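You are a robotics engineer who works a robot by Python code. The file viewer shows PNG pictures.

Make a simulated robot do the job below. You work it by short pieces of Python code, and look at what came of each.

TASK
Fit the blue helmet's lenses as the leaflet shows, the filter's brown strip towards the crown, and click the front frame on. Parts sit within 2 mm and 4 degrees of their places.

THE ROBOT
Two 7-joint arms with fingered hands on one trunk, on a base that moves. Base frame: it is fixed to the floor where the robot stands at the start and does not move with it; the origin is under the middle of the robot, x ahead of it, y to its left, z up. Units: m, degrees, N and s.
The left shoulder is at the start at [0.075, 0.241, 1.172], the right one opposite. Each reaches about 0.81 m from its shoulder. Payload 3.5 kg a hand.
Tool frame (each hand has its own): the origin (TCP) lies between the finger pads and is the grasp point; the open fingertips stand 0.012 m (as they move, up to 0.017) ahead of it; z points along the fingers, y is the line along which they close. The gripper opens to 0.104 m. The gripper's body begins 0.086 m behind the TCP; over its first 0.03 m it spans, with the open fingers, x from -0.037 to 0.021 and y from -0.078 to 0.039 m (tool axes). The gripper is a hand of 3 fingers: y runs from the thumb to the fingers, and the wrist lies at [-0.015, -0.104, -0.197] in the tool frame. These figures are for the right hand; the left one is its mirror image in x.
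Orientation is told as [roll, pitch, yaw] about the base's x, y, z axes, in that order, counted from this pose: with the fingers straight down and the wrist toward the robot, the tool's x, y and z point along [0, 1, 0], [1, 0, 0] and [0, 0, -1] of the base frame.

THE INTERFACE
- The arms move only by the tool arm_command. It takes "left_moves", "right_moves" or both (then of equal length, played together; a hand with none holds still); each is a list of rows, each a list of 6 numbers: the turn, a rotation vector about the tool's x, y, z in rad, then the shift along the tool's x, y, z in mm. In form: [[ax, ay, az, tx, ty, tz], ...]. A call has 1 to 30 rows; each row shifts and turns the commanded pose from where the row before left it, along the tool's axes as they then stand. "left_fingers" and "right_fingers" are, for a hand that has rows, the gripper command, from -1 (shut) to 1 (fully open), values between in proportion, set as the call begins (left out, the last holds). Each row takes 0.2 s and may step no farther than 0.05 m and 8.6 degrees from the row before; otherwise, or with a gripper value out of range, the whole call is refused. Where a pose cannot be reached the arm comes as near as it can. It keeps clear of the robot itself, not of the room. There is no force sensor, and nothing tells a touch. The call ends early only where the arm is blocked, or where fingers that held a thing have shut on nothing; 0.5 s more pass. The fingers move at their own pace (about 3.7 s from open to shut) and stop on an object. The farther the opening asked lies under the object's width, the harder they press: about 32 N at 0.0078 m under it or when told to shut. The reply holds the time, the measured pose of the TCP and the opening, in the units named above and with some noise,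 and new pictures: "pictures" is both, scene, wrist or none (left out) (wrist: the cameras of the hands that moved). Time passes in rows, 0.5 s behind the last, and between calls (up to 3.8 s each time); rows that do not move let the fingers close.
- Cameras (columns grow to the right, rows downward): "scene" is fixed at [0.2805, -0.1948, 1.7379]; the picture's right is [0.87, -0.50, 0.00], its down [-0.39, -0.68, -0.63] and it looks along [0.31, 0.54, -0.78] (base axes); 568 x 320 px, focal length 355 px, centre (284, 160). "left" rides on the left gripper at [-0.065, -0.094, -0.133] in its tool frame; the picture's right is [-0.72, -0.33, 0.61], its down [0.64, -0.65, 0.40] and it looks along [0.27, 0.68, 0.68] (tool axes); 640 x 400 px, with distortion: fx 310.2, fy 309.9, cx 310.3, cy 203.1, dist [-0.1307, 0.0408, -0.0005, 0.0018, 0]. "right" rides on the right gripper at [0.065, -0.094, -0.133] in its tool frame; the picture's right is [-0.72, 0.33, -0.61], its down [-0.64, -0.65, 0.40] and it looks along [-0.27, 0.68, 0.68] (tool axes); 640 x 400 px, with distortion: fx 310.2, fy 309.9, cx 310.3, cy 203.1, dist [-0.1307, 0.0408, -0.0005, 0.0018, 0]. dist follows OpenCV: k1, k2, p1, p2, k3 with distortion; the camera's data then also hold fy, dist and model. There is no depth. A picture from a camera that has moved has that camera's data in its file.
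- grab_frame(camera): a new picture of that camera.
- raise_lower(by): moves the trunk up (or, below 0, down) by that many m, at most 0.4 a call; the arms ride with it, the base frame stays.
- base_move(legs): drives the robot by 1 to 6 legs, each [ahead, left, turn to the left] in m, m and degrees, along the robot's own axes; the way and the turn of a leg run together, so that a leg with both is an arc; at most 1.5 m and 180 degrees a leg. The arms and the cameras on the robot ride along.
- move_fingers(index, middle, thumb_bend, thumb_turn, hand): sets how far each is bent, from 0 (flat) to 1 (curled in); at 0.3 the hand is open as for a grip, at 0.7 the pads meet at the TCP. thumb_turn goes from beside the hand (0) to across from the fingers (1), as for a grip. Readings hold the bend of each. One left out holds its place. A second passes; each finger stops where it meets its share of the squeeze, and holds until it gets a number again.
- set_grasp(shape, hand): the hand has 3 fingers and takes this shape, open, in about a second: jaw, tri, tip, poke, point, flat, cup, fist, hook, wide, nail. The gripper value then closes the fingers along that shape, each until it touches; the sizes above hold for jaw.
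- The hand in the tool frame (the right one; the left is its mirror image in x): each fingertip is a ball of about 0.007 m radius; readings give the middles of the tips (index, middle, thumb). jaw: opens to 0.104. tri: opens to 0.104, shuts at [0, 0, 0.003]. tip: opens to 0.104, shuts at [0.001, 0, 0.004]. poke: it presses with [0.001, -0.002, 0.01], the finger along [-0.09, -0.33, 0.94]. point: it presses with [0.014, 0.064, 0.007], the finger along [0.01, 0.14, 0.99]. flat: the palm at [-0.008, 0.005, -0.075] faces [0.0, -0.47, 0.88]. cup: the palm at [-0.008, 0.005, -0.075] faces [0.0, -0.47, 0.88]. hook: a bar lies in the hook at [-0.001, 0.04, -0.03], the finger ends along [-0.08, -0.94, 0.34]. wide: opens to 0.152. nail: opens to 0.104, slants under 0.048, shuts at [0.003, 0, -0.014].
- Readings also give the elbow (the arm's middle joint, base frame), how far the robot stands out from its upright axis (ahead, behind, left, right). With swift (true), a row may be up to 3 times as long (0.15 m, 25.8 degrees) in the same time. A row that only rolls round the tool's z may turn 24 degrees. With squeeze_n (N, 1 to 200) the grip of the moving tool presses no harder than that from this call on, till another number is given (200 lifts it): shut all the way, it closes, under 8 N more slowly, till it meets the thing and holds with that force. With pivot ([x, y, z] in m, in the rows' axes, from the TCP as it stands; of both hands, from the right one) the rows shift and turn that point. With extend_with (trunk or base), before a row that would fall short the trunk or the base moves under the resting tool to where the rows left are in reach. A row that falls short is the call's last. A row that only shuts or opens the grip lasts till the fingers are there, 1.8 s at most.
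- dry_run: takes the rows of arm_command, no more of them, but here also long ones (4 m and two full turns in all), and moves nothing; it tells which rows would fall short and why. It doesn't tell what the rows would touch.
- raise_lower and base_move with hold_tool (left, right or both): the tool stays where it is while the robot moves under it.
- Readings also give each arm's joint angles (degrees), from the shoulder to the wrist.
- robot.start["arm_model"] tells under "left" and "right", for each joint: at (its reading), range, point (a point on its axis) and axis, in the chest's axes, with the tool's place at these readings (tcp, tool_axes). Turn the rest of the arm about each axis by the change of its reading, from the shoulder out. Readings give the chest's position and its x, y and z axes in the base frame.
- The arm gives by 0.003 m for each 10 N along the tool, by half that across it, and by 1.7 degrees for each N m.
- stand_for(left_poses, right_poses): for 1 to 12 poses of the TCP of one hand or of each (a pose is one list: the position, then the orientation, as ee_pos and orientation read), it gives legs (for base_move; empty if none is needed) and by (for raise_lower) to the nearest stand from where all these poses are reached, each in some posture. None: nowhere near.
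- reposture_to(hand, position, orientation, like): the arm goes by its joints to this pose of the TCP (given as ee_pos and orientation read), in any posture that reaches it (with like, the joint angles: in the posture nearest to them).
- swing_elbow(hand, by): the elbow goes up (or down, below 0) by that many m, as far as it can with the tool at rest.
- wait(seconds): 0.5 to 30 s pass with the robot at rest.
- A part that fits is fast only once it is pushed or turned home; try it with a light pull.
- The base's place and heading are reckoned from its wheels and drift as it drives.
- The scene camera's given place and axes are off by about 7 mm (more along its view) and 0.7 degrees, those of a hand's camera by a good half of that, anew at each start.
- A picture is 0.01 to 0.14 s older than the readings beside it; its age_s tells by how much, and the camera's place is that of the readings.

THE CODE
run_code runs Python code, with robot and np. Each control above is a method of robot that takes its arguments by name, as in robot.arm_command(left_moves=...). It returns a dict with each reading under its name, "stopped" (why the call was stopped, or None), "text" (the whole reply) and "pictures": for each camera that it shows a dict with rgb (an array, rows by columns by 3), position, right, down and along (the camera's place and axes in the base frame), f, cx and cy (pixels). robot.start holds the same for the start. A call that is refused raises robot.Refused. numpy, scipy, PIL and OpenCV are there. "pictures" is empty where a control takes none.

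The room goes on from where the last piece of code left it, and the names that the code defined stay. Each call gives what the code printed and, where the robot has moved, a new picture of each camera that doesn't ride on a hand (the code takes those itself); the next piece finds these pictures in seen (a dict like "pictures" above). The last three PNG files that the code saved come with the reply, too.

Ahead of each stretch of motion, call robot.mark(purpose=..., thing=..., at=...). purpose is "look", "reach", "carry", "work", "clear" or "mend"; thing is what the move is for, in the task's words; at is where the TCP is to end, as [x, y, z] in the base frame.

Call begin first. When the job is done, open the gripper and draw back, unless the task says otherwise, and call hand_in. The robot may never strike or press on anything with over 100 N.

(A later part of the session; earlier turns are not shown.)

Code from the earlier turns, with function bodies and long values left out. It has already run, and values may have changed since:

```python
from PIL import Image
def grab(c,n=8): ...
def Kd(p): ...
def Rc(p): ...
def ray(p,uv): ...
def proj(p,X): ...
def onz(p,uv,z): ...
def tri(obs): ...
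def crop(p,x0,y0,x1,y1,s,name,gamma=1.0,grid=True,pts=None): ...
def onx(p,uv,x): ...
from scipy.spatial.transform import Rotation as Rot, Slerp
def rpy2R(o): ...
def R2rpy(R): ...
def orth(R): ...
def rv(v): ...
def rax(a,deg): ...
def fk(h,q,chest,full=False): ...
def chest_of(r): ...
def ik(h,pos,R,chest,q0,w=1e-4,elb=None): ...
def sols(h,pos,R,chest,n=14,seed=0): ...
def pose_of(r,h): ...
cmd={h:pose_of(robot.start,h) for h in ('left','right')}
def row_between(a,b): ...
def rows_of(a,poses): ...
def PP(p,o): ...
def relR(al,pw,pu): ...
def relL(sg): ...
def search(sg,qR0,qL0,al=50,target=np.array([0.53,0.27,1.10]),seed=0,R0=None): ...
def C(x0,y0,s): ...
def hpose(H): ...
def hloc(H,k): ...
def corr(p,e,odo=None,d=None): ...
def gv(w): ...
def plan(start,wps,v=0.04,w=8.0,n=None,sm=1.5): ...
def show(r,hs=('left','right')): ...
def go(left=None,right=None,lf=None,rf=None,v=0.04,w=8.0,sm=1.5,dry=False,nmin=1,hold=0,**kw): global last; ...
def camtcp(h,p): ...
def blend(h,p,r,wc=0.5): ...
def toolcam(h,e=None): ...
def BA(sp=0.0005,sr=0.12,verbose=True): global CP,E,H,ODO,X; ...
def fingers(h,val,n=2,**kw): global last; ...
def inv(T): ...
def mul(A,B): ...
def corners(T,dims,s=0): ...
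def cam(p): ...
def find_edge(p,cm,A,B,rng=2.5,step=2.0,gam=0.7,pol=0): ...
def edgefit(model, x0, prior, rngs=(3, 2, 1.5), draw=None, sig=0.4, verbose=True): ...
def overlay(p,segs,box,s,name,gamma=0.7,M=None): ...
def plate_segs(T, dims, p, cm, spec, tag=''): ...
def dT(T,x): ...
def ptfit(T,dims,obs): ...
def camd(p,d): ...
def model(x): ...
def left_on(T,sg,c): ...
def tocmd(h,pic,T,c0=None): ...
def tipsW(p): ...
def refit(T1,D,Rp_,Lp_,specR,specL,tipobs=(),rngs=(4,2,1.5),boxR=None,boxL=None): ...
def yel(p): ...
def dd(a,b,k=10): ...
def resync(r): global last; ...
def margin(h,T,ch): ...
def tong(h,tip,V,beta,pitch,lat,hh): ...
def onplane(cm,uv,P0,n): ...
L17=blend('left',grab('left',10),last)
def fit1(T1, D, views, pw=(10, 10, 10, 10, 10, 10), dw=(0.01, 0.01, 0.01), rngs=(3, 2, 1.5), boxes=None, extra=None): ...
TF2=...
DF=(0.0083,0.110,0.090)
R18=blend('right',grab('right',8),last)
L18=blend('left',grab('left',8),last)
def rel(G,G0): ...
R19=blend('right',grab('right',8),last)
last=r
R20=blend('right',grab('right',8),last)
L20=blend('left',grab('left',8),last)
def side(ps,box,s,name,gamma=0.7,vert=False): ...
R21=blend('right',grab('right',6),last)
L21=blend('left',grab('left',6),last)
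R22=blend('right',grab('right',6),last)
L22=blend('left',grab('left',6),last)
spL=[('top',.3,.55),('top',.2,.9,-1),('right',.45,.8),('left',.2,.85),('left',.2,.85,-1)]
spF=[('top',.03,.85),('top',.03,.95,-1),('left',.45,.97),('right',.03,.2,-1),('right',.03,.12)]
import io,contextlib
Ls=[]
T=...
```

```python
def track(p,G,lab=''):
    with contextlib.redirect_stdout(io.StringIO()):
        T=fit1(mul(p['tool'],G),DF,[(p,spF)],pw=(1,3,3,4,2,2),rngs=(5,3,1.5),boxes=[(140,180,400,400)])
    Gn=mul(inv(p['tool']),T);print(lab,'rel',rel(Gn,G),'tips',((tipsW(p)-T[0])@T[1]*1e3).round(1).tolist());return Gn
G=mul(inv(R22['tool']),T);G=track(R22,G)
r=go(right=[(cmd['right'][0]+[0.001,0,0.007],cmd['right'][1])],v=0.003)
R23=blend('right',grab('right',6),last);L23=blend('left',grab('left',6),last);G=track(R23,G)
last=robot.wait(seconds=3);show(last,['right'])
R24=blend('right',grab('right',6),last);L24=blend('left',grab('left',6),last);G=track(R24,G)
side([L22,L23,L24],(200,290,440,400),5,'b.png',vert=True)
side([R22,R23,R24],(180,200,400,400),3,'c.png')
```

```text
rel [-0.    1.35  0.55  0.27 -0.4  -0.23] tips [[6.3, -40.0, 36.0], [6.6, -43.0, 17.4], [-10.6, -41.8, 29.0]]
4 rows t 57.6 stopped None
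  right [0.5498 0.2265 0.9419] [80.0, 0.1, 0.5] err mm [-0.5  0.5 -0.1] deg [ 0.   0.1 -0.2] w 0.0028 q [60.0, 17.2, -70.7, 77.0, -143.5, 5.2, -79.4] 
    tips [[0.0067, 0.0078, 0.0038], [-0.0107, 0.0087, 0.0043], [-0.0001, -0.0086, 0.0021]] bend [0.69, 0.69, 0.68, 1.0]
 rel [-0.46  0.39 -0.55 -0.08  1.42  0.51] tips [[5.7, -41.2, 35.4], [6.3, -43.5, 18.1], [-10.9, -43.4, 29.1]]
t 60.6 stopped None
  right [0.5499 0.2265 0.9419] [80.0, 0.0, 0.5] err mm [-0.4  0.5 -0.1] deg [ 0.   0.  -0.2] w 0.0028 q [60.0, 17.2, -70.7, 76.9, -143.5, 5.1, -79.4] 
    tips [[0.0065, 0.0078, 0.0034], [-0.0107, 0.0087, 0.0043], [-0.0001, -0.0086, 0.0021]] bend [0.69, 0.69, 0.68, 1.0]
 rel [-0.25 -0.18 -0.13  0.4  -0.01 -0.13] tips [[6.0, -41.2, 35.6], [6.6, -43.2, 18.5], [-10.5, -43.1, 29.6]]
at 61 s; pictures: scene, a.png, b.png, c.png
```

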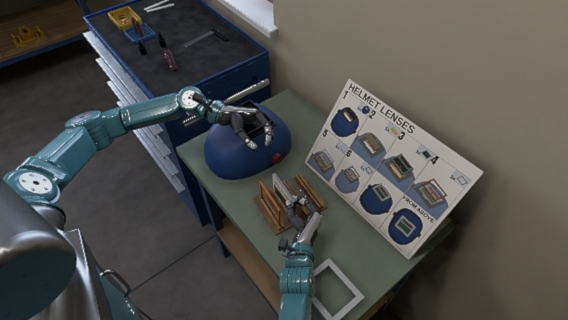

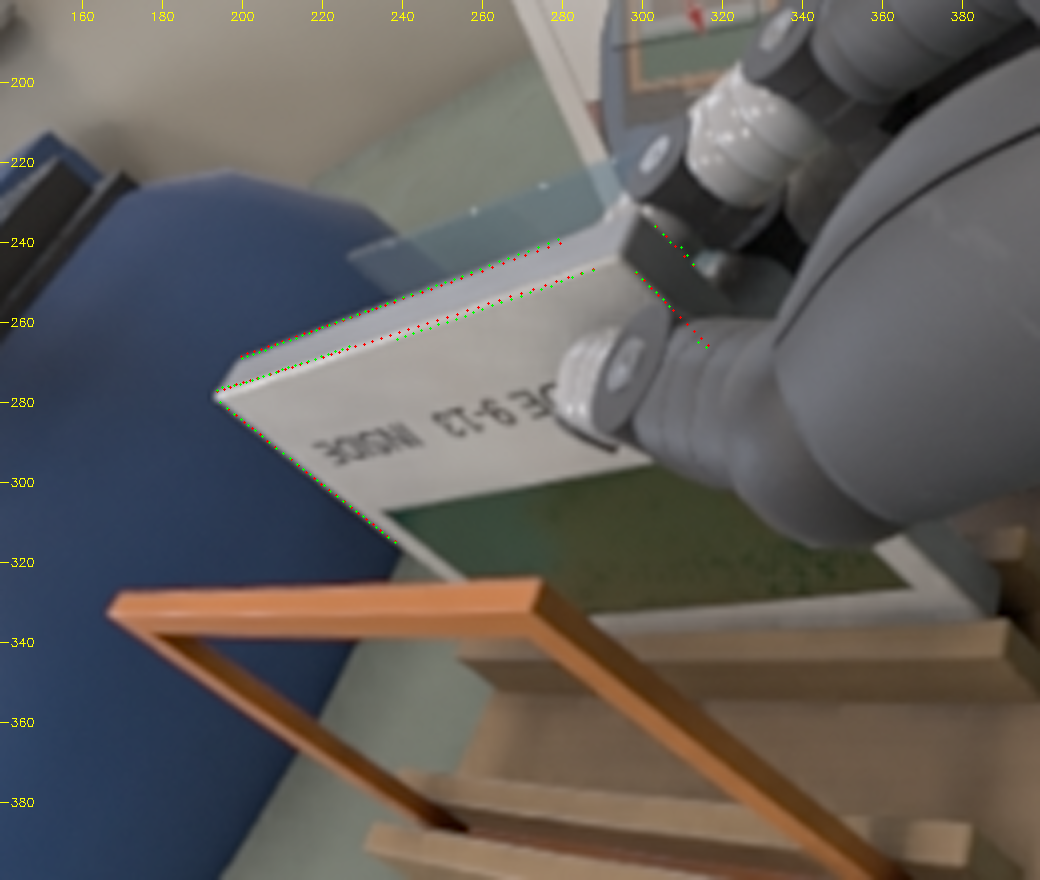

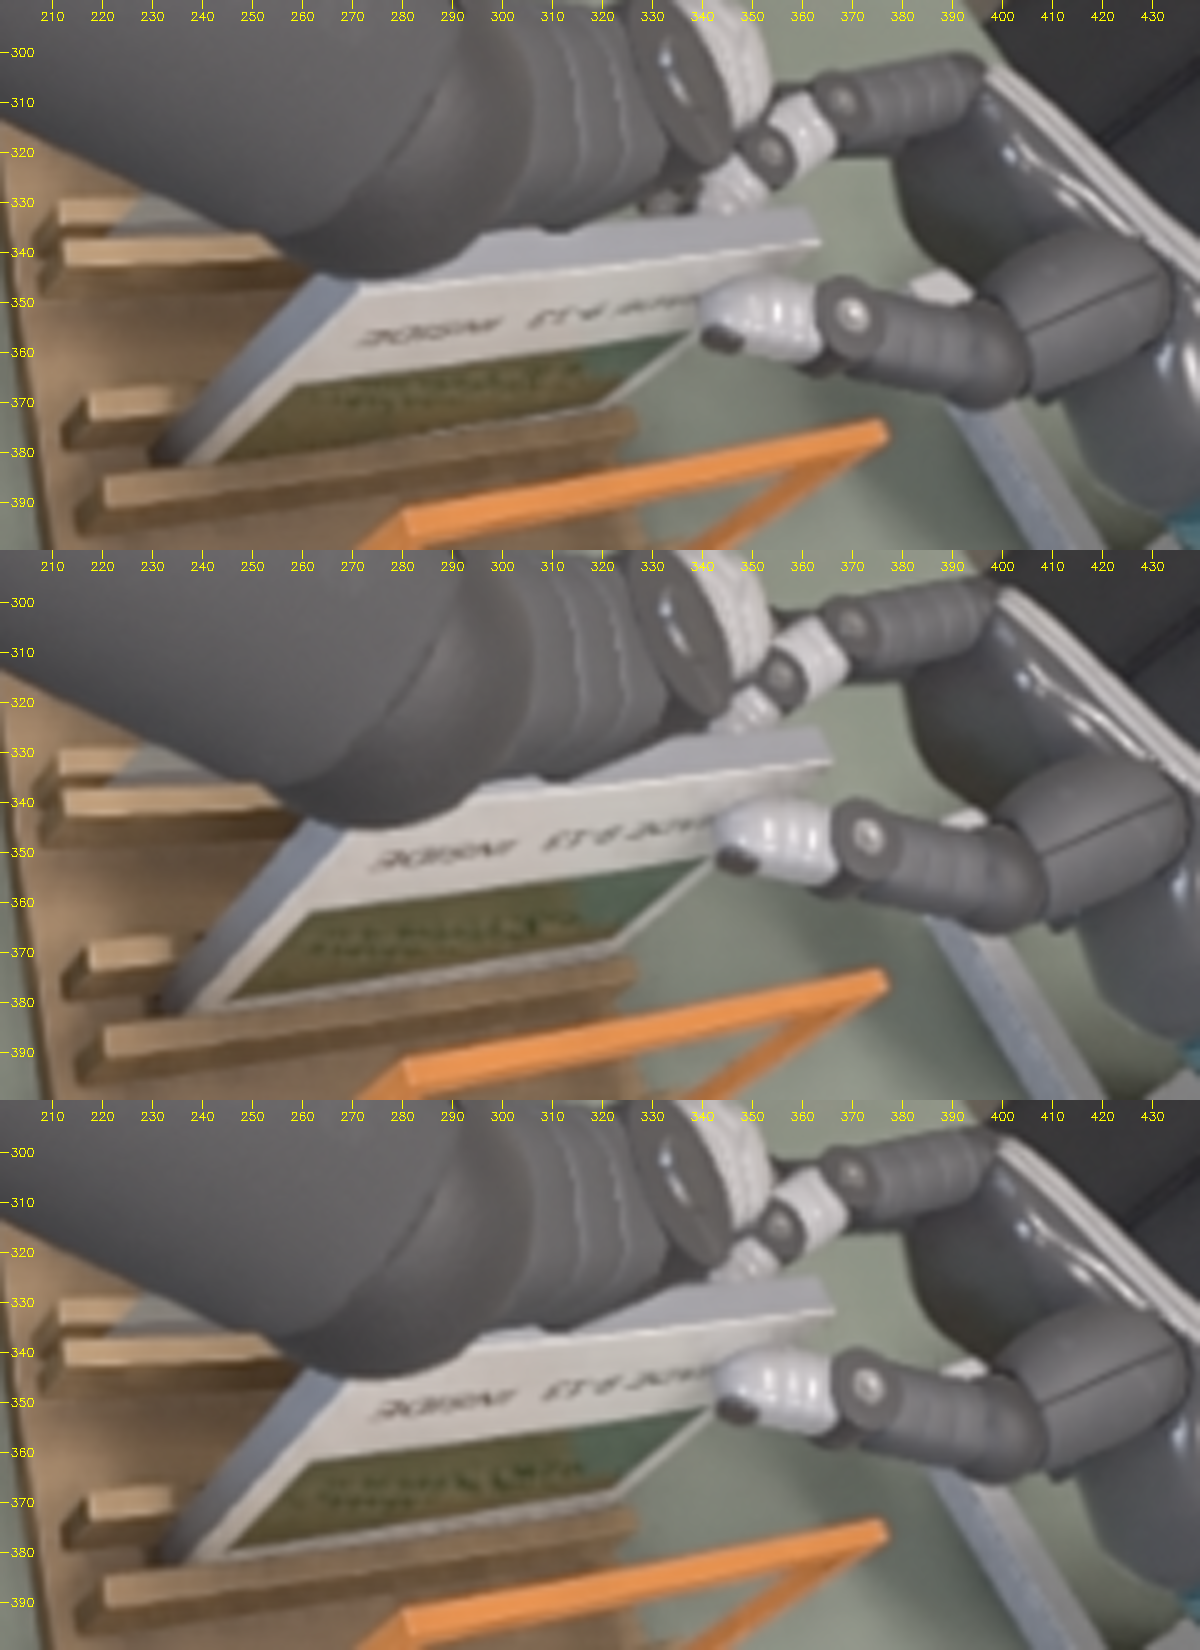

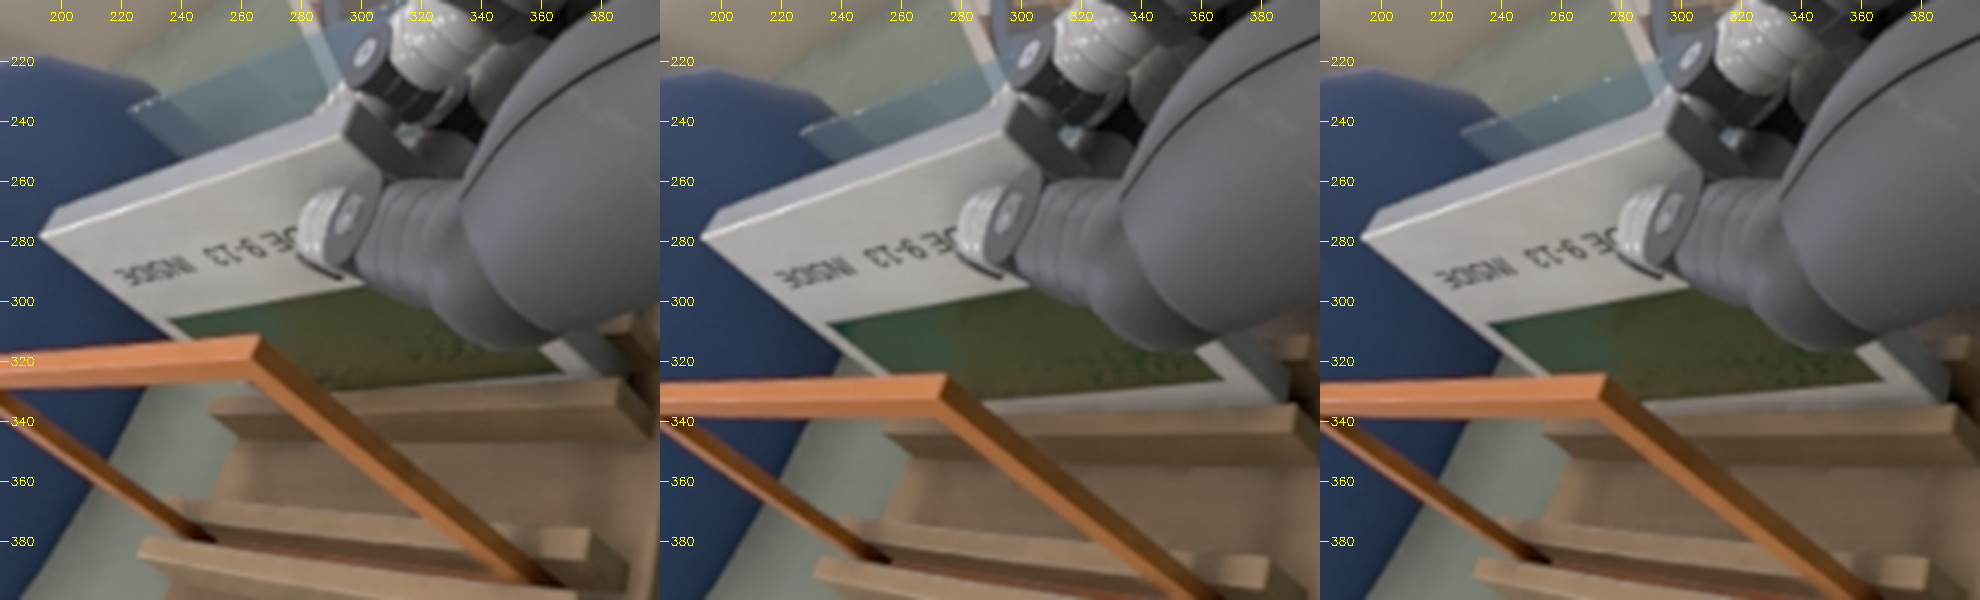

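```python
TH=(np.array([0.56,0.21,1.11]),rax((1,0,0),5))
hR=mul(TH,inv(G))
relLF=(np.array([0.0005,0.0485,-0.026]),rpy2R((-100,0,0)))
hL=mul(TH,relLF)
r=go(right=[(cmd['right'][0]+[0,0,0.02],cmd['right'][1],0.01),(cmd['right'][0]+[0,-0.03,0.10],cmd['right'][1]),hR],left=[dT(hL,[0,0,-70,0,0,0])],v=0.03)
R25=blend('right',grab('right',8),last);L25=blend('left',grab('left',8),last)
Tp=mul(R25['tool'],G)
crop(R25,0,0,640,400,2,'a.png',gamma=0.7,pts=proj(cam(R25),np.r_[corners(Tp,DF,1),corners(Tp,DF,-1)]));crop(L25,0,0,640,400,2,'b.png',gamma=0.7,pts=proj(cam(L25),np.r_[corners(Tp,DF,1),corners(Tp,DF,-1)]))
```

```text
10 rows t 63.1 stopped None
  left [0.5616 0.3288 1.0819] [-95.3, 0.0, 0.0] err mm [ 1.1 -1.5 -0.3] deg [-0.3 -0.  -0. ] w 0.0253 q [46.4, 45.9, -28.6, 82.4, 137.4, -39.5, 14.9] 
    tips [[-0.0066, 0.0197, 0.0039], [0.012, 0.02, 0.0043], [0.0002, -0.0213, 0.0028]] bend [0.6, 0.6, 0.61, 1.0]
  right [0.5569 0.1587 1.1363] [85.4, 0.9, -1.6] err mm [-1.1 -3.5  0.5] deg [-0.1 -0.   0.1] w 0.0025 q [72.5, 30.1, -59.9, 97.7, -129.2, 23.0, -75.0] 
    tips [[0.0057, 0.0077, 0.0044], [-0.0119, 0.0089, 0.0035], [-0.0001, -0.0086, 0.0021]] bend [0.69, 0.69, 0.69, 1.0]
at 63 s; pictures: scene, a.png, b.png
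```

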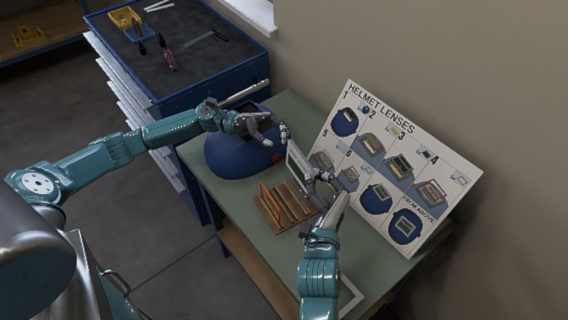

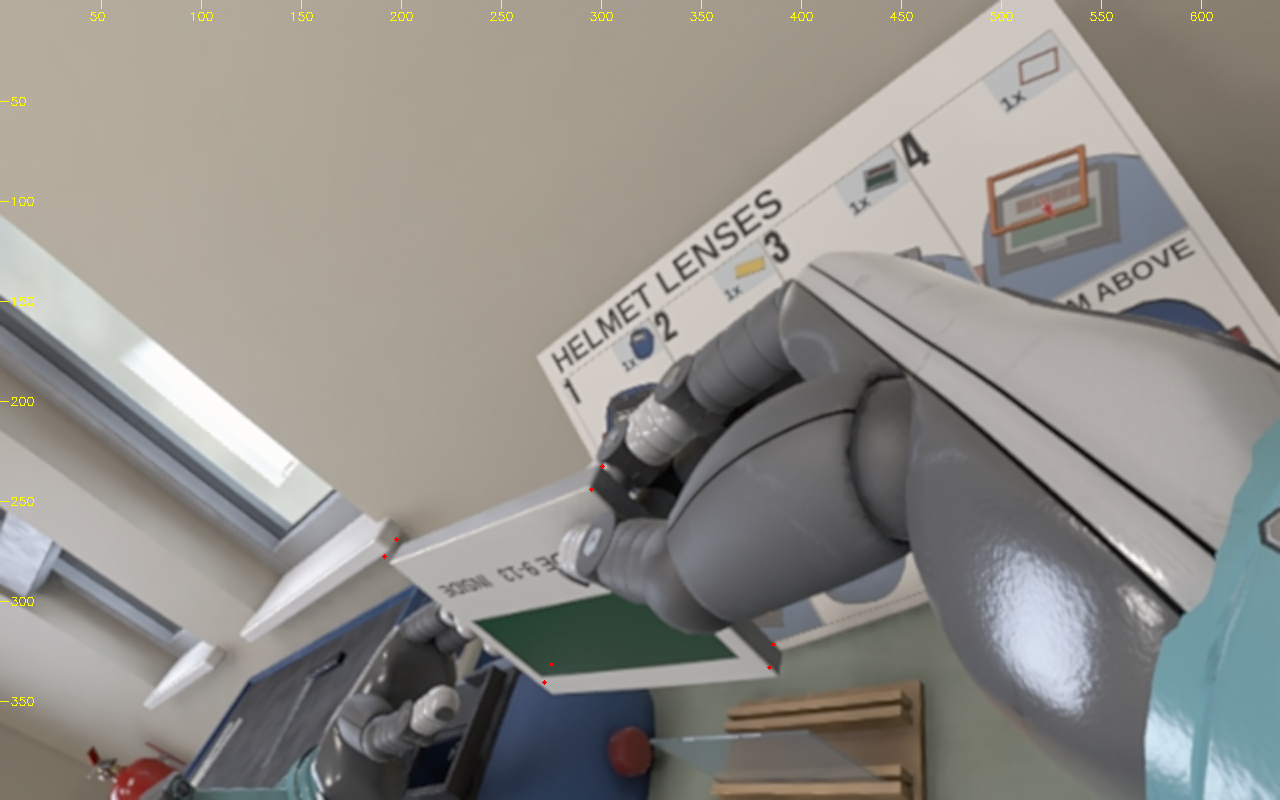

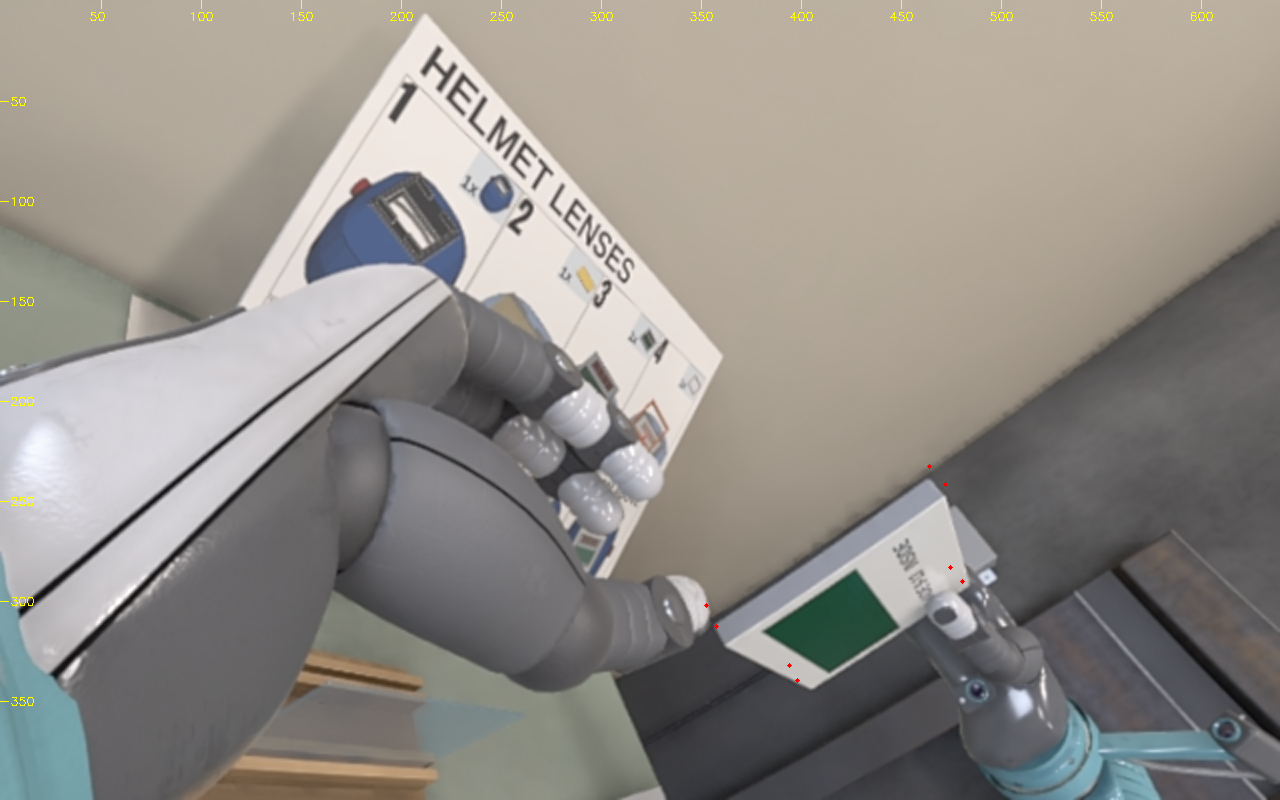

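```python
T1=ptfit(Tp,DF,[(R25,0,(195,280),-1),(R25,1,(296,243.5),-1),(R25,2,(389,337.5),-1),(R25,3,(275.5,346.5),-1),(L25,0,(472.5,247),-1),(L25,3,(362.5,322),-1),(L25,2,(406,344),-1),(L25,0,(465,238.5),1)])
spR=[('top',.03,.95,-1),('left',.05,.97),('right',.03,.2,-1),('right',.82,.97,-1),('right',.82,.97),('bot',.05,.95)]
spL=[('left',.05,.95),('left',.05,.95,-1),('bot',.05,.95),('top',.05,.9),('right',.4,.95)]
T25=fit1(T1,DF,[(L25,spL),(R25,spR)],pw=(5,5,5,5,5,5),dw=(1,.3,1),boxes=[(340,220,520,360),(170,210,410,370)])
print('right tips',((tipsW(R25)-T25[0])@T25[1]*1e3).round(1).tolist());print(T25[0],Rot.from_matrix(T25[1]).as_rotvec(degrees=True))
for p in (R25,L25): print(((p['raw'][0]-cmd[p['hand']][0])*1e3).round(1),np.degrees(Rot.from_matrix(p['raw'][1]@cmd[p['hand']][1].T).as_rotvec()).round(2))
```

```text
pt [-3.5 -5.   0.6 -2.   1.8 -0.2] [-1.1  0.4 -0.5 -0.6  1.3  0.7 -0.  -0.2  0.2 -0.1  0.  -0.2 -0.9  0.2 -0.5 -0.4]
Lleft:59/-0.02/0.02 Lleft:60/-0.10/0.01 Lbot:21/0.02/0.12 Ltop:19/0.00/0.22 Lright:19/-0.21/0.00 Rtop:48/0.02/0.09 Rleft:43/-0.10/0.10 Rright:8/-0.01/0.05 Rright:8/-0.01/0.00 Rright:8/0.01/0.00 Rbot:51/0.08/0.11
[ 0.67  0.91 -0.52 -0.22 -0.1   0.79 -0.21 -0.33  0.95  0.9  -0.97 -0.16 -0.17 -0.22 -0.26] [0.31 0.9  0.14 0.18 0.17 0.12 0.14 0.27 0.35]
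right tips [[7.4, -37.6, 33.5], [8.7, -40.8, 16.2], [-9.0, -39.9, 27.8]]
[0.5565 0.2046 1.1099] [2.8203 1.681  0.7886]
[-1.1 -1.6  0.6] [ 0.04 -0.17  0.19]
[-1.  -0.3 -1.6] [-0.28 -0.13 -0.18]
at 63 s; pictures: a.png, b.png
```

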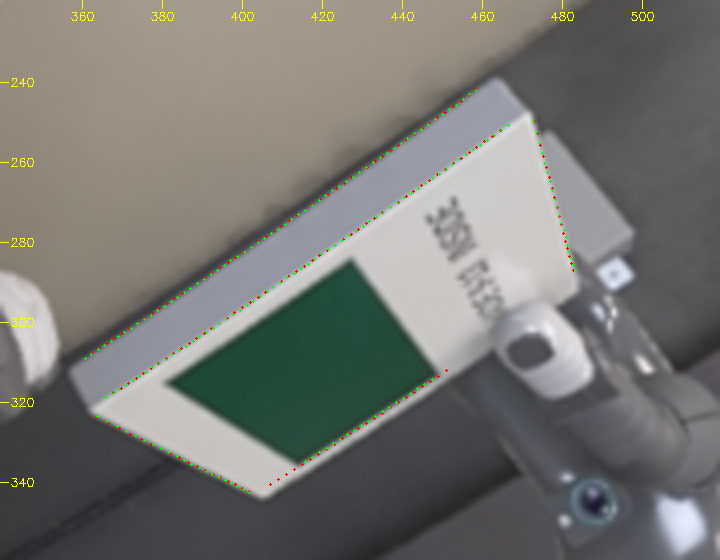

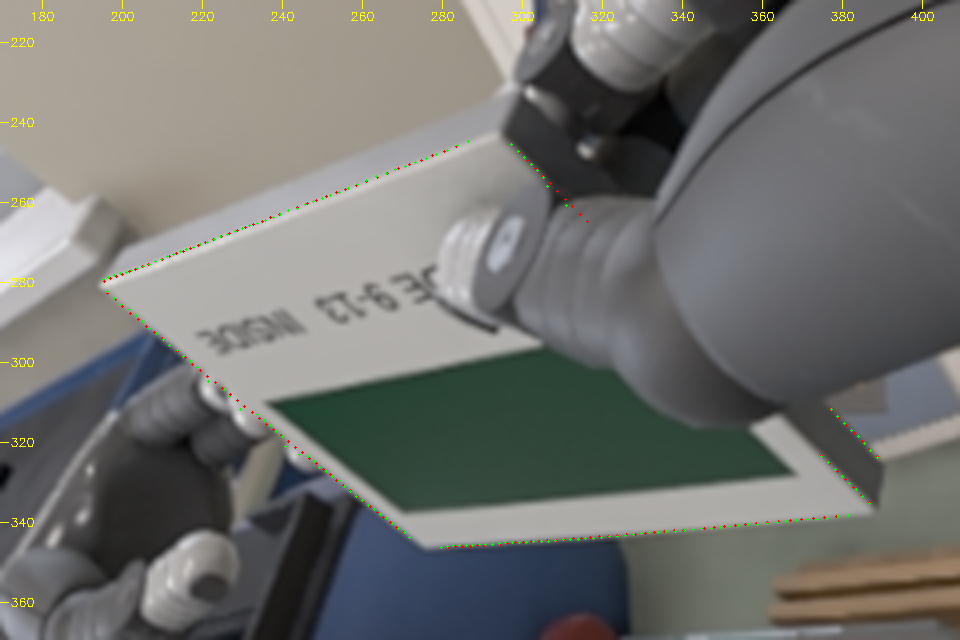

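```python
DF=(0.008,0.110,0.090)
relLF=(np.array([0.0003,0.049,-0.026]),rpy2R((-100,0,0)))
tl=tocmd('left',L25,mul(T25,relLF))
r=go(left=[tl],v=0.02)
R26=blend('right',grab('right',8),last);L26=blend('left',grab('left',8),last)
spR=[('top',.03,.95,-1),('left',.45,.97),('right',.03,.2,-1),('right',.82,.97,-1),('right',.82,.97),('bot',.05,.7)]
spL=[('left',.4,.95),('left',.4,.95,-1),('bot',.45,.95),('top',.05,.9),('right',.55,.95)]
T26=fit1(T25,DF,[(L26,spL),(R26,spR)],pw=(5,5,5,3,3,3),rngs=(4,2,1.5),boxes=[(270,160,500,350),(170,210,410,370)])
print(rel(T26,T25))
print('right tips',((tipsW(R26)-T26[0])@T26[1]*1e3).round(1).tolist());print('left tips',((tipsW(L26)-T26[0])@T26[1]*1e3).round(1).tolist())
Image.fromarray(dd(R26,R25,4)).save('c.png')
```

```text
6 rows t 64.7 stopped None
  left [0.5556 0.254  1.0879] [-97.2, 1.4, 0.7] err mm [ 0.2 -1.3  1.1] deg [-0.2 -0.3 -0.2] w 0.0253 q [48.9, 43.7, -38.0, 91.6, 132.5, -24.5, 22.4] 
    tips [[-0.0066, 0.0197, 0.0039], [0.012, 0.02, 0.0043], [0.0002, -0.0213, 0.0028]] bend [0.6, 0.6, 0.61, 1.0]
Lleft:47/-0.07/0.11 Lleft:49/-0.10/0.10 Lbot:16/0.01/0.78 Ltop:33/-0.00/0.10 Lright:19/-0.30/0.00 Rtop:48/0.10/0.09 Rleft:28/-0.19/0.10 Rright:8/-0.10/0.10 Rright:8/-0.04/0.05 Rright:8/0.06/0.05 Rbot:39/0.11/0.10
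[ 0.42 -1.93  0.16 -0.32 -0.09 -0.08 -0.   -0.    0.    2.5  -1.63 -0.18 -0.1  -0.29 -0.55] [0.21 0.42 0.12 0.17 0.2  0.12 0.01 0.01 0.01]
[ 0.42 -1.93  0.16 -0.32 -0.09 -0.08]
right tips [[7.0, -35.6, 33.2], [8.3, -38.7, 15.8], [-9.3, -38.0, 27.5]]
left tips [[19.4, 48.3, -18.0], [19.7, 44.9, -36.3], [-21.6, 48.3, -24.9]]
at 65 s; pictures: scene, a.png, b.png, c.png
```

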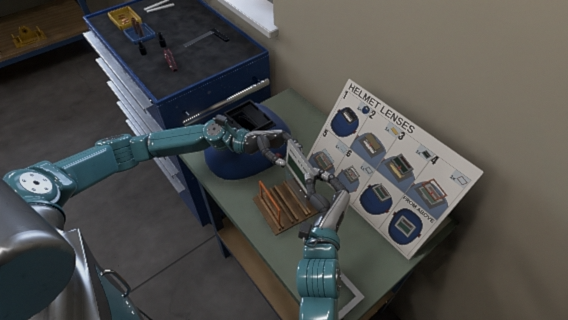

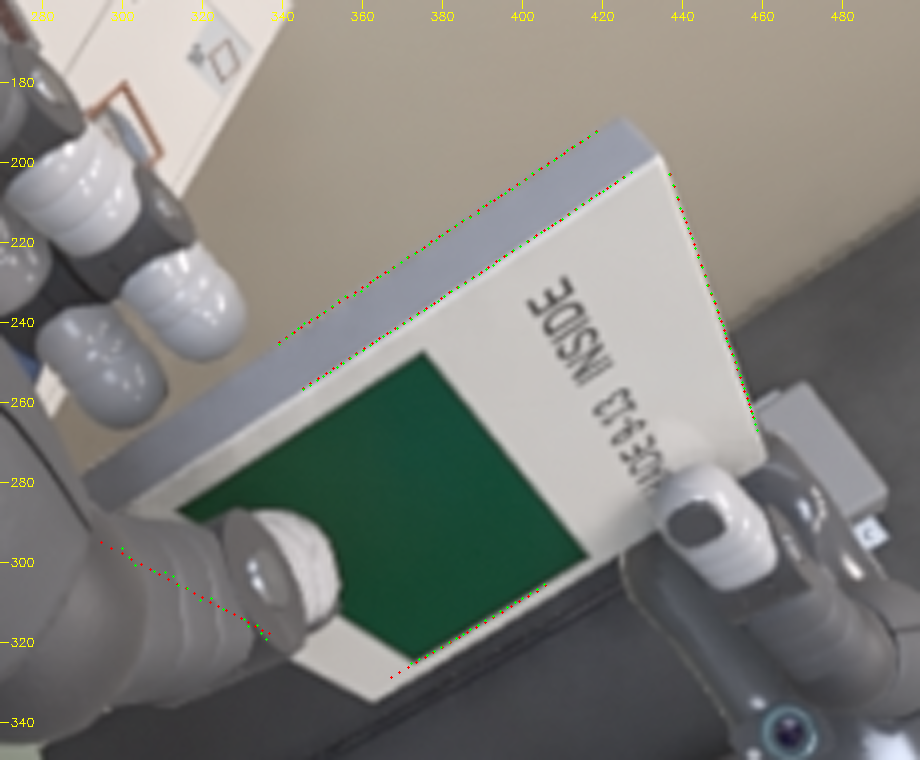

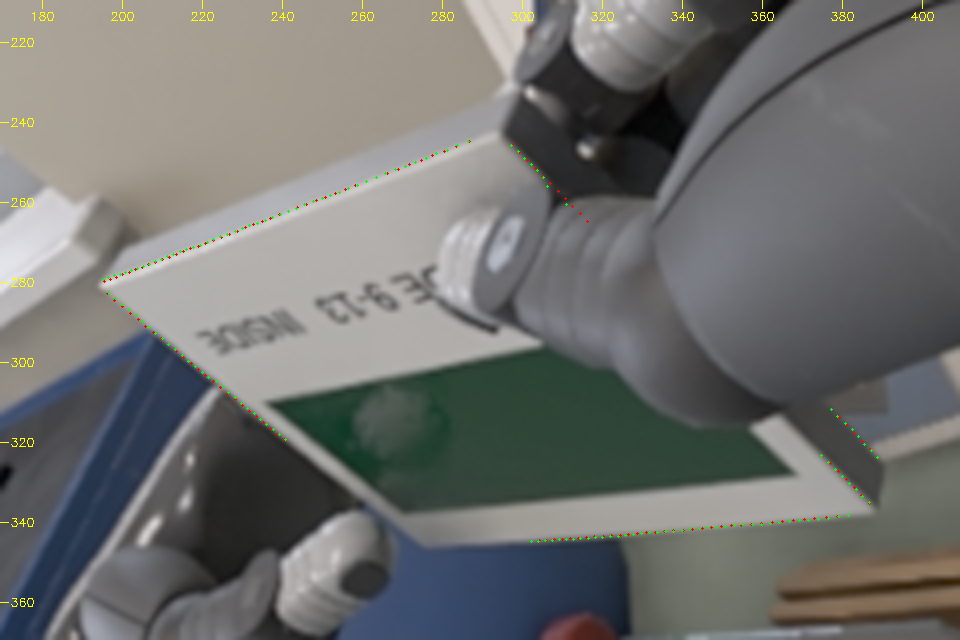

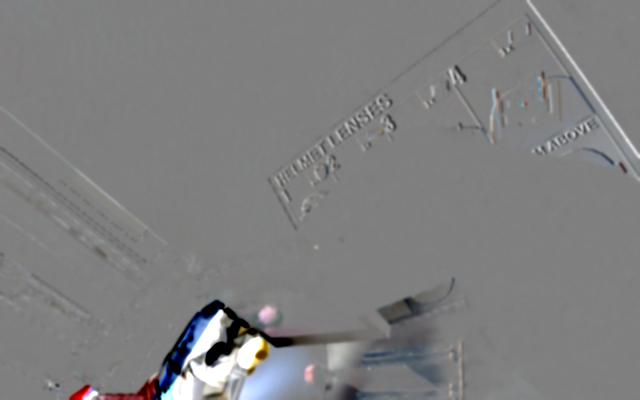

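```python
_ps=plate_segs
WIN=np.array([0.048,-0.035,0.007])
def plate_segs(T,dims,p,cm,spec,tag=''):
    out=[]
    for e in spec:
        if e[0]=='raw':
            out.append((tag+(e[3] if len(e)>3 else 'raw'),p,cm,T[0]+T[1]@np.array(e[1]),T[0]+T[1]@np.array(e[2]))+tuple(e[4:]))
        elif e[0][0]=='w':
            w,u0,u1=WIN;c=np.array([(-.004,w,u1),(-.004,-w,u1),(-.004,-w,u0),(-.004,w,u0)])@T[1].T+T[0]
            i=['wtop','wright','wbot','wleft'].index(e[0]);A,B=c[i],c[(i+1)%4];out.append((tag+e[0],p,cm,A+e[1]*(B-A),A+e[2]*(B-A)))
        else: out+=_ps(T,dims,p,cm,[e],tag)
    return out
c=C(270,160,4)
for u in ((176,509),(423,350),(590,555),(415,661)): print((T26[1].T@(onplane(cam(L26),c(*u),T26[0]-.004*T26[1][:,0],T26[1][:,0])-T26[0])*1e3).round(1))
spR=[('top',.03,.95,-1),('left',.55,.97),('right',.03,.15,-1),('right',.82,.97,-1),('right',.82,.97),('bot',.05,.9),('wtop',.05,.55),('wbot',.05,.95),('wright',.65,.95),('wleft',.05,.95)]
spL=[('left',.2,.95),('left',.2,.95,-1),('bot',.05,.35),('top',.05,.9),('wtop',.05,.95),('wleft',.1,.95),('wright',.05,.95),('wbot',.05,.35)]
def model(x):
    global WIN
    WIN=np.array([0.048,-0.035,0.007])+x[12:15]/1000;T=dT(T26,x[:6])
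    return plate_segs(T,DF,L26,cam(L26),spL,'L')+plate_segs(T,DF,R26,camd(R26,x[6:12]),spR,'R')
x,sd,M=edgefit(model,np.zeros(15),lambda x:np.r_[x[:6]/5,x[6:9]/2,x[9:12]/.4,x[12:]/2],(2,1.5,1.2));print(x.round(2),sd.round(2));sg=model(x);T26=dT(T26,x[:6]);print(WIN)
overlay(L26,sg,(270,160,500,350),4,'a.png',M=M);overlay(R26,sg,(170,210,410,370),4,'b.png',M=M)
print('right tips',((tipsW(R26)-T26[0])@T26[1]*1e3).round(1).tolist());print('left tips',((tipsW(L26)-T26[0])@T26[1]*1e3).round(1).tolist())
```

```text
[ -4.   46.5 -34.2]
[-4.  46.8  6.2]
[ -4.  -53.1   6.1]
[ -4.  -53.5 -34.3]
Lleft:64/0.09/0.19 Lleft:66/0.18/0.10 Lbot:9/-0.00/0.00 Ltop:34/-0.01/0.09 Lwtop:29/-0.01/0.01 Lwleft:31/-0.27/0.00 Lwright:23/0.09/0.00 Lwbot:8/0.01/0.00 Rtop:49/0.00/0.10 Rleft:23/-0.12/0.20 Rright:2/-0.07/0.25 Rright:1/-0.10/0.00 Rright:2/0.65/0.15 Rbot:50/-0.09/0.09 Rwtop:21/-0.02/0.09 Rwbot:45/-0.09/0.09 Rwright:1/1.06/0.00 Rwleft:20/0.35/0.05
[-2.17  1.8  -0.61  0.11  0.43 -0.79 -2.13  1.98  2.19 -0.12  0.51  0.28 -0.36  2.54 -0.15] [0.22 0.5  0.1  0.15 0.19 0.16 0.76 0.72 0.79 0.22 0.19 0.2  0.23 0.17 0.14]
[ 0.0476 -0.0325  0.0068]
right tips [[9.4, -37.2, 33.9], [10.9, -40.3, 16.6], [-6.8, -39.8, 28.1]]
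left tips [[21.0, 46.8, -17.3], [21.5, 43.3, -35.6], [-19.9, 46.2, -24.5]]
at 65 s; pictures: a.png, b.png
```

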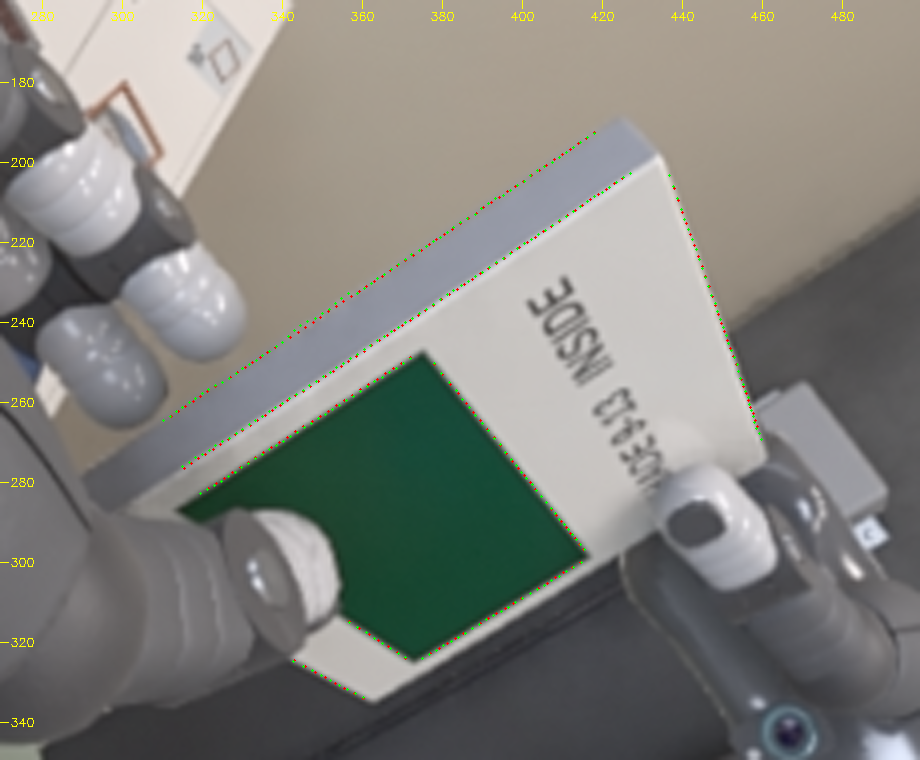

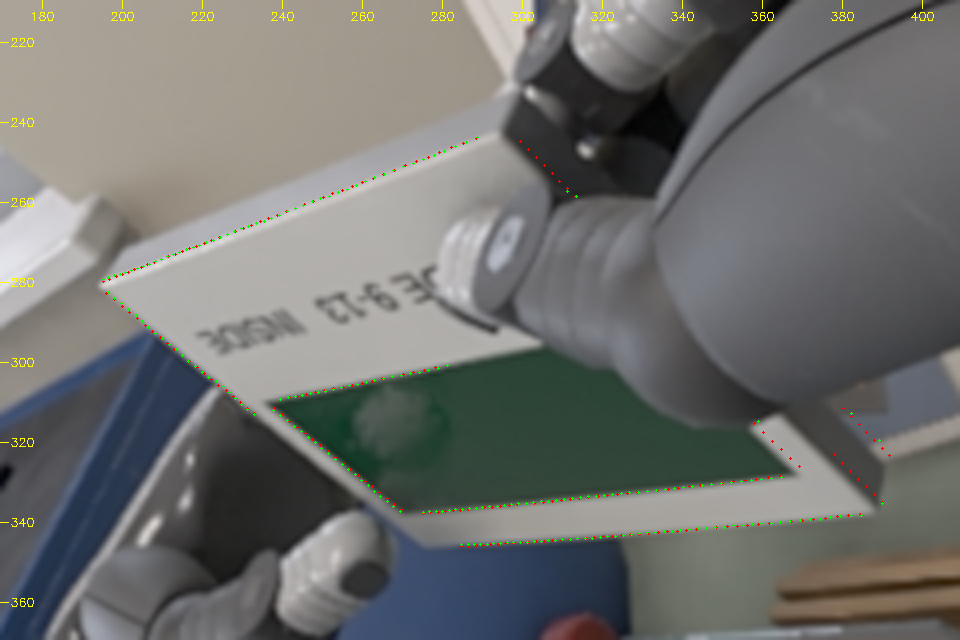

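```python
x,sd,M=edgefit(model,np.r_[np.zeros(12),0,2,0],lambda x:np.r_[x[:6]/5,x[6:9]/2,x[9:12]/.4,x[12:]/2],(4,3,2,1.5));print(x.round(2));sg=model(x);T26=dT(T26,x[:6]);print(WIN)
print('right tips',((tipsW(R26)-T26[0])@T26[1]*1e3).round(1).tolist());print('left tips',((tipsW(L26)-T26[0])@T26[1]*1e3).round(1).tolist())
r=fingers('left',-1,n=4,squeeze_n=200);show(r,['right'])
R27=blend('right',grab('right',8),last);L27=blend('left',grab('left',8),last)
spL=[('left',.35,.95),('left',.35,.95,-1),('bot',.05,.5),('top',.05,.9),('wtop',.05,.95),('wleft',.5,.95),('wright',.05,.95),('wbot',.05,.45)]
spR=[('top',.03,.95,-1),('left',.55,.97),('right',.03,.15,-1),('right',.82,.97,-1),('right',.82,.97),('bot',.05,.75),('wtop',.05,.55),('wbot',.05,.75),('wright',.65,.95)]
T27=fit1(T26,DF,[(L27,spL),(R27,spR)],pw=(5,5,5,3,3,3),rngs=(4,2,1.5),boxes=[(270,160,500,350),(170,210,410,370)])
print('right tips',((tipsW(R27)-T27[0])@T27[1]*1e3).round(1).tolist());print('left tips',((tipsW(L27)-T27[0])@T27[1]*1e3).round(1).tolist())
```

```text
Lleft:64/0.09/0.18 Lleft:66/0.19/0.10 Lbot:9/0.01/0.00 Ltop:34/-0.10/0.10 Lwtop:29/0.10/0.00 Lwleft:31/-0.27/0.10 Lwright:23/0.02/0.09 Lwbot:8/0.01/0.05 Rtop:48/0.02/0.09 Rleft:23/-0.01/0.10 Rright:7/-0.02/0.00 Rright:8/-0.10/0.00 Rright:8/-0.00/0.05 Rbot:49/-0.01/0.10 Rwtop:20/-0.09/0.10 Rwbot:44/-0.06/0.05 Rwright:6/0.14/0.00 Rwleft:20/0.06/0.05
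[ 0.03 -0.02  0.06 -0.02  0.12  0.02 -0.17  1.18 -0.26 -0.06  0.2   0.11 -0.3   2.47 -0.25]
[ 0.0477 -0.0325  0.0067]
right tips [[9.3, -37.2, 33.9], [10.9, -40.3, 16.6], [-6.9, -39.8, 28.0]]
left tips [[21.0, 46.8, -17.3], [21.6, 43.3, -35.6], [-19.9, 46.2, -24.6]]
t 66.9 stopped None
  left [0.5555 0.254  1.0877] [-97.1, 1.3, 0.6] err mm [ 0.1 -1.3  0.9] deg [-0.1 -0.4 -0.3] w 0.0021 q [48.9, 43.7, -38.0, 91.6, 132.4, -24.5, 22.4] 
    tips [[-0.0052, 0.0082, 0.0024], [0.0116, 0.0076, 0.0048], [0.0, -0.0087, 0.0037]] bend [0.7, 0.69, 0.69, 1.0]
t 66.9 stopped None
  right [0.5563 0.1608 1.1369] [85.4, 0.9, -1.6] err mm [-1.7 -1.4  1.1] deg [-0.1 -0.   0.1] w 0.0025 q [72.3, 29.9, -59.9, 97.5, -129.4, 22.9, -75.0] 
    tips [[0.0057, 0.0077, 0.0044], [-0.0119, 0.0089, 0.0035], [-0.0001, -0.0086, 0.0021]] bend [0.69, 0.69, 0.68, 1.0]
Lleft:51/0.10/0.10 Lleft:53/0.19/0.11 Lbot:16/-0.01/0.01 Ltop:36/-0.10/0.09 Lwtop:30/0.10/0.01 Lwleft:16/-0.20/0.00 Lwright:23/-0.00/0.10 Lwbot:12/-0.01/0.10 Rtop:47/0.10/0.10 Rleft:23/0.10/0.10 Rright:7/-0.05/0.10 Rright:8/-0.01/0.00 Rright:8/-0.01/0.00 Rbot:41/-0.00/0.10 Rwtop:20/-0.10/0.00 Rwbot:35/-0.10/0.10 Rwright:6/0.19/0.05
[ 0.83  0.33 -0.17 -0.17 -0.11 -0.82 -0.    0.   -0.    0.05  0.76  0.03 -0.09  0.13  0.13] [0.18 0.38 0.07 0.13 0.16 0.12 0.01 0.01 0.01]
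right tips [[9.0, -37.2, 33.8], [10.5, -40.2, 16.5], [-7.2, -39.9, 28.0]]
left tips [[8.0, 47.7, -18.9], [7.6, 42.6, -35.0], [-8.8, 45.1, -23.9]]
at 67 s; pictures: scene, a.png, b.png
```

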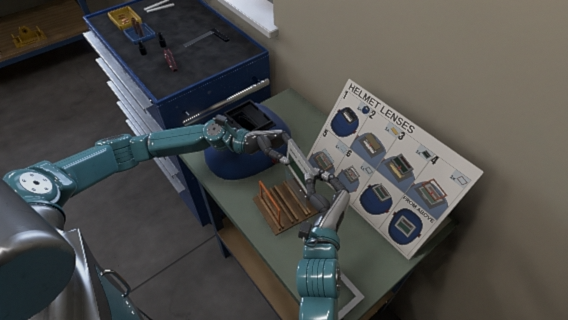

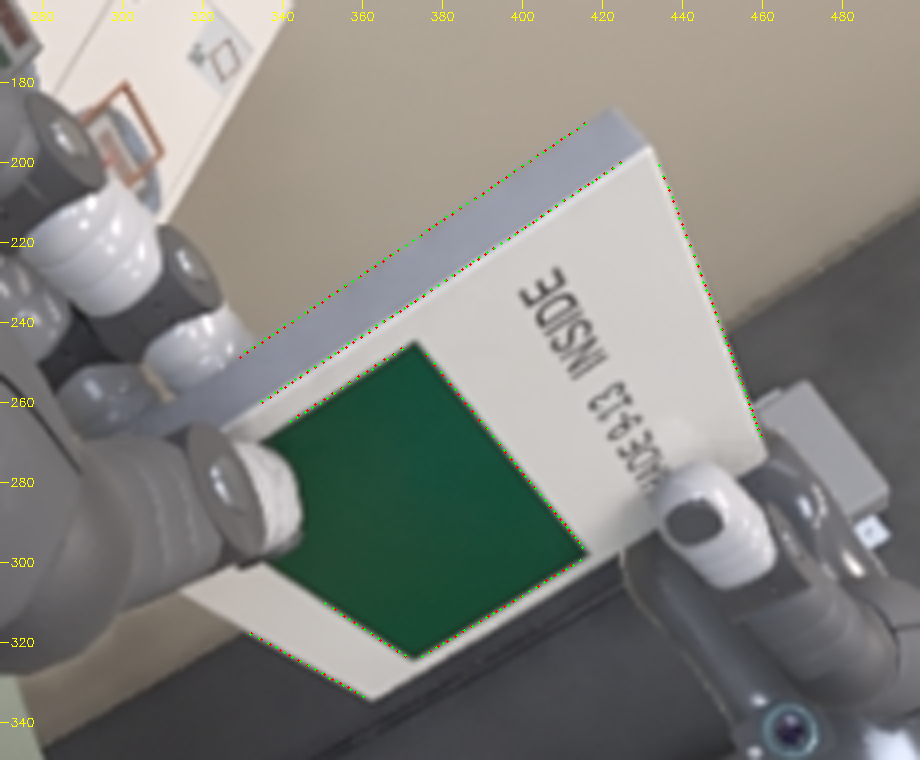

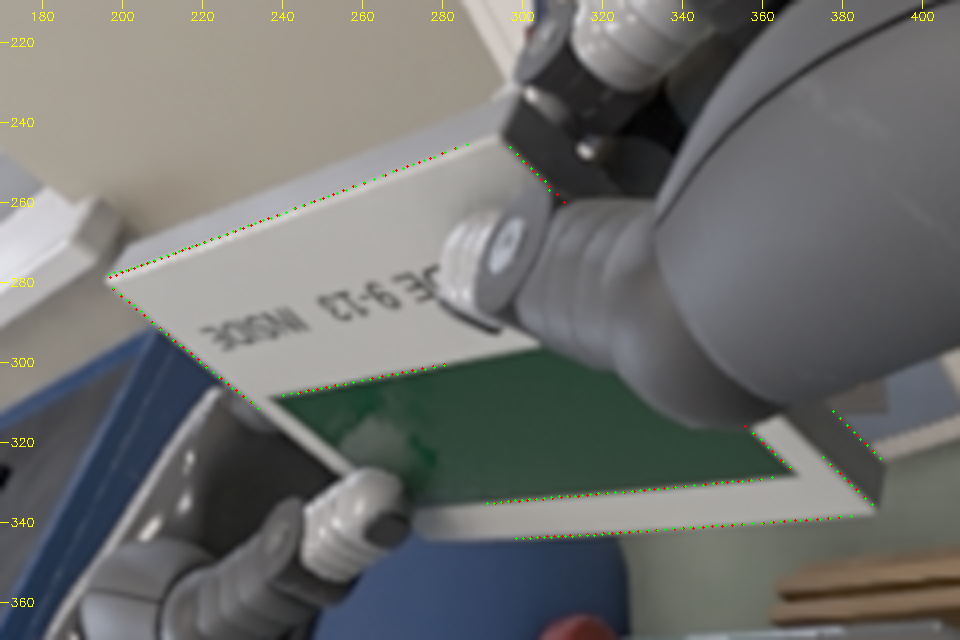

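```python
r=fingers('right',-1,n=4,squeeze_n=3)
r=go(right=[dT(cmd['right'],[0,0,-3,0,0,0])],v=0.003)
R28=blend('right',grab('right',8),last);L28=blend('left',grab('left',8),last);show(last,['left'])
T28=fit1(T27,DF,[(L28,spL)],pw=(5,5,5,3,3,3),rngs=(6,3,1.5),boxes=[(270,160,500,350)])
print(rel(mul(inv(L28['tool']),T28),mul(inv(L27['tool']),T27)))
print('right tips',((tipsW(R28)-T28[0])@T28[1]*1e3).round(1).tolist());print('left tips',((tipsW(L28)-T28[0])@T28[1]*1e3).round(1).tolist())
Image.fromarray(np.hstack([dd(L28,L27,4),dd(R28,R27,4)])).save('c.png')
```

```text
t 68.2 stopped None
  right [0.5562 0.1607 1.1371] [85.5, 0.9, -1.6] err mm [-1.8 -1.5  1.3] deg [-0.  -0.   0.1] w 0.0051 q [72.4, 30.0, -60.0, 97.5, -129.2, 22.8, -75.0] 
    tips [[0.0055, 0.0094, 0.0043], [-0.0116, 0.0098, 0.0041], [-0.0013, -0.0117, 0.003]] bend [0.69, 0.69, 0.68, 1.0]
3 rows t 69.2 stopped None
  right [0.5574 0.1573 1.1369] [85.5, 0.9, -1.4] err mm [-0.5 -1.9  0.8] deg [-0.  -0.   0.3] w 0.0028 q [72.6, 30.2, -60.2, 97.3, -128.7, 22.4, -75.4] 
    tips [[0.0055, 0.0094, 0.0043], [-0.0112, 0.0101, 0.0037], [0.0001, -0.0116, 0.0041]] bend [0.68, 0.68, 0.69, 1.0]
t 69.2 stopped None
  left [0.5555 0.2538 1.0875] [-97.1, 1.4, 0.6] err mm [ 0.1 -1.5  0.7] deg [-0.1 -0.3 -0.3] w 0.0029 q [48.9, 43.7, -38.1, 91.6, 132.4, -24.5, 22.4] 
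    tips [[-0.0061, 0.0083, 0.0035], [0.008, 0.0072, 0.0041], [0.0001, -0.0101, 0.0022]] bend [0.7, 0.7, 0.68, 1.0]
Lleft:51/-0.00/0.20 Lleft:53/0.20/0.10 Lbot:15/-0.00/0.00 Ltop:36/-0.05/0.05 Lwtop:30/0.10/0.00 Lwleft:16/-0.20/0.05 Lwright:23/-0.00/0.10 Lwbot:11/-0.00/0.00
[-0.01 -0.36  0.06  0.74  0.16 -0.06 -0.    0.   -0.    0.    0.    0.    0.    0.    0.  ] [0.2  0.42 0.07 0.15 0.22 0.14 0.01 0.01 0.01]
[-0.01 -0.27  0.16  0.74  0.13 -0.05]
right tips [[11.0, -39.3, 34.2], [12.1, -42.2, 17.8], [-9.9, -40.0, 28.4]]
left tips [[8.1, 46.8, -18.5], [7.2, 43.7, -32.3], [-10.2, 46.5, -25.1]]
at 69 s; pictures: scene, a.png, c.png
```

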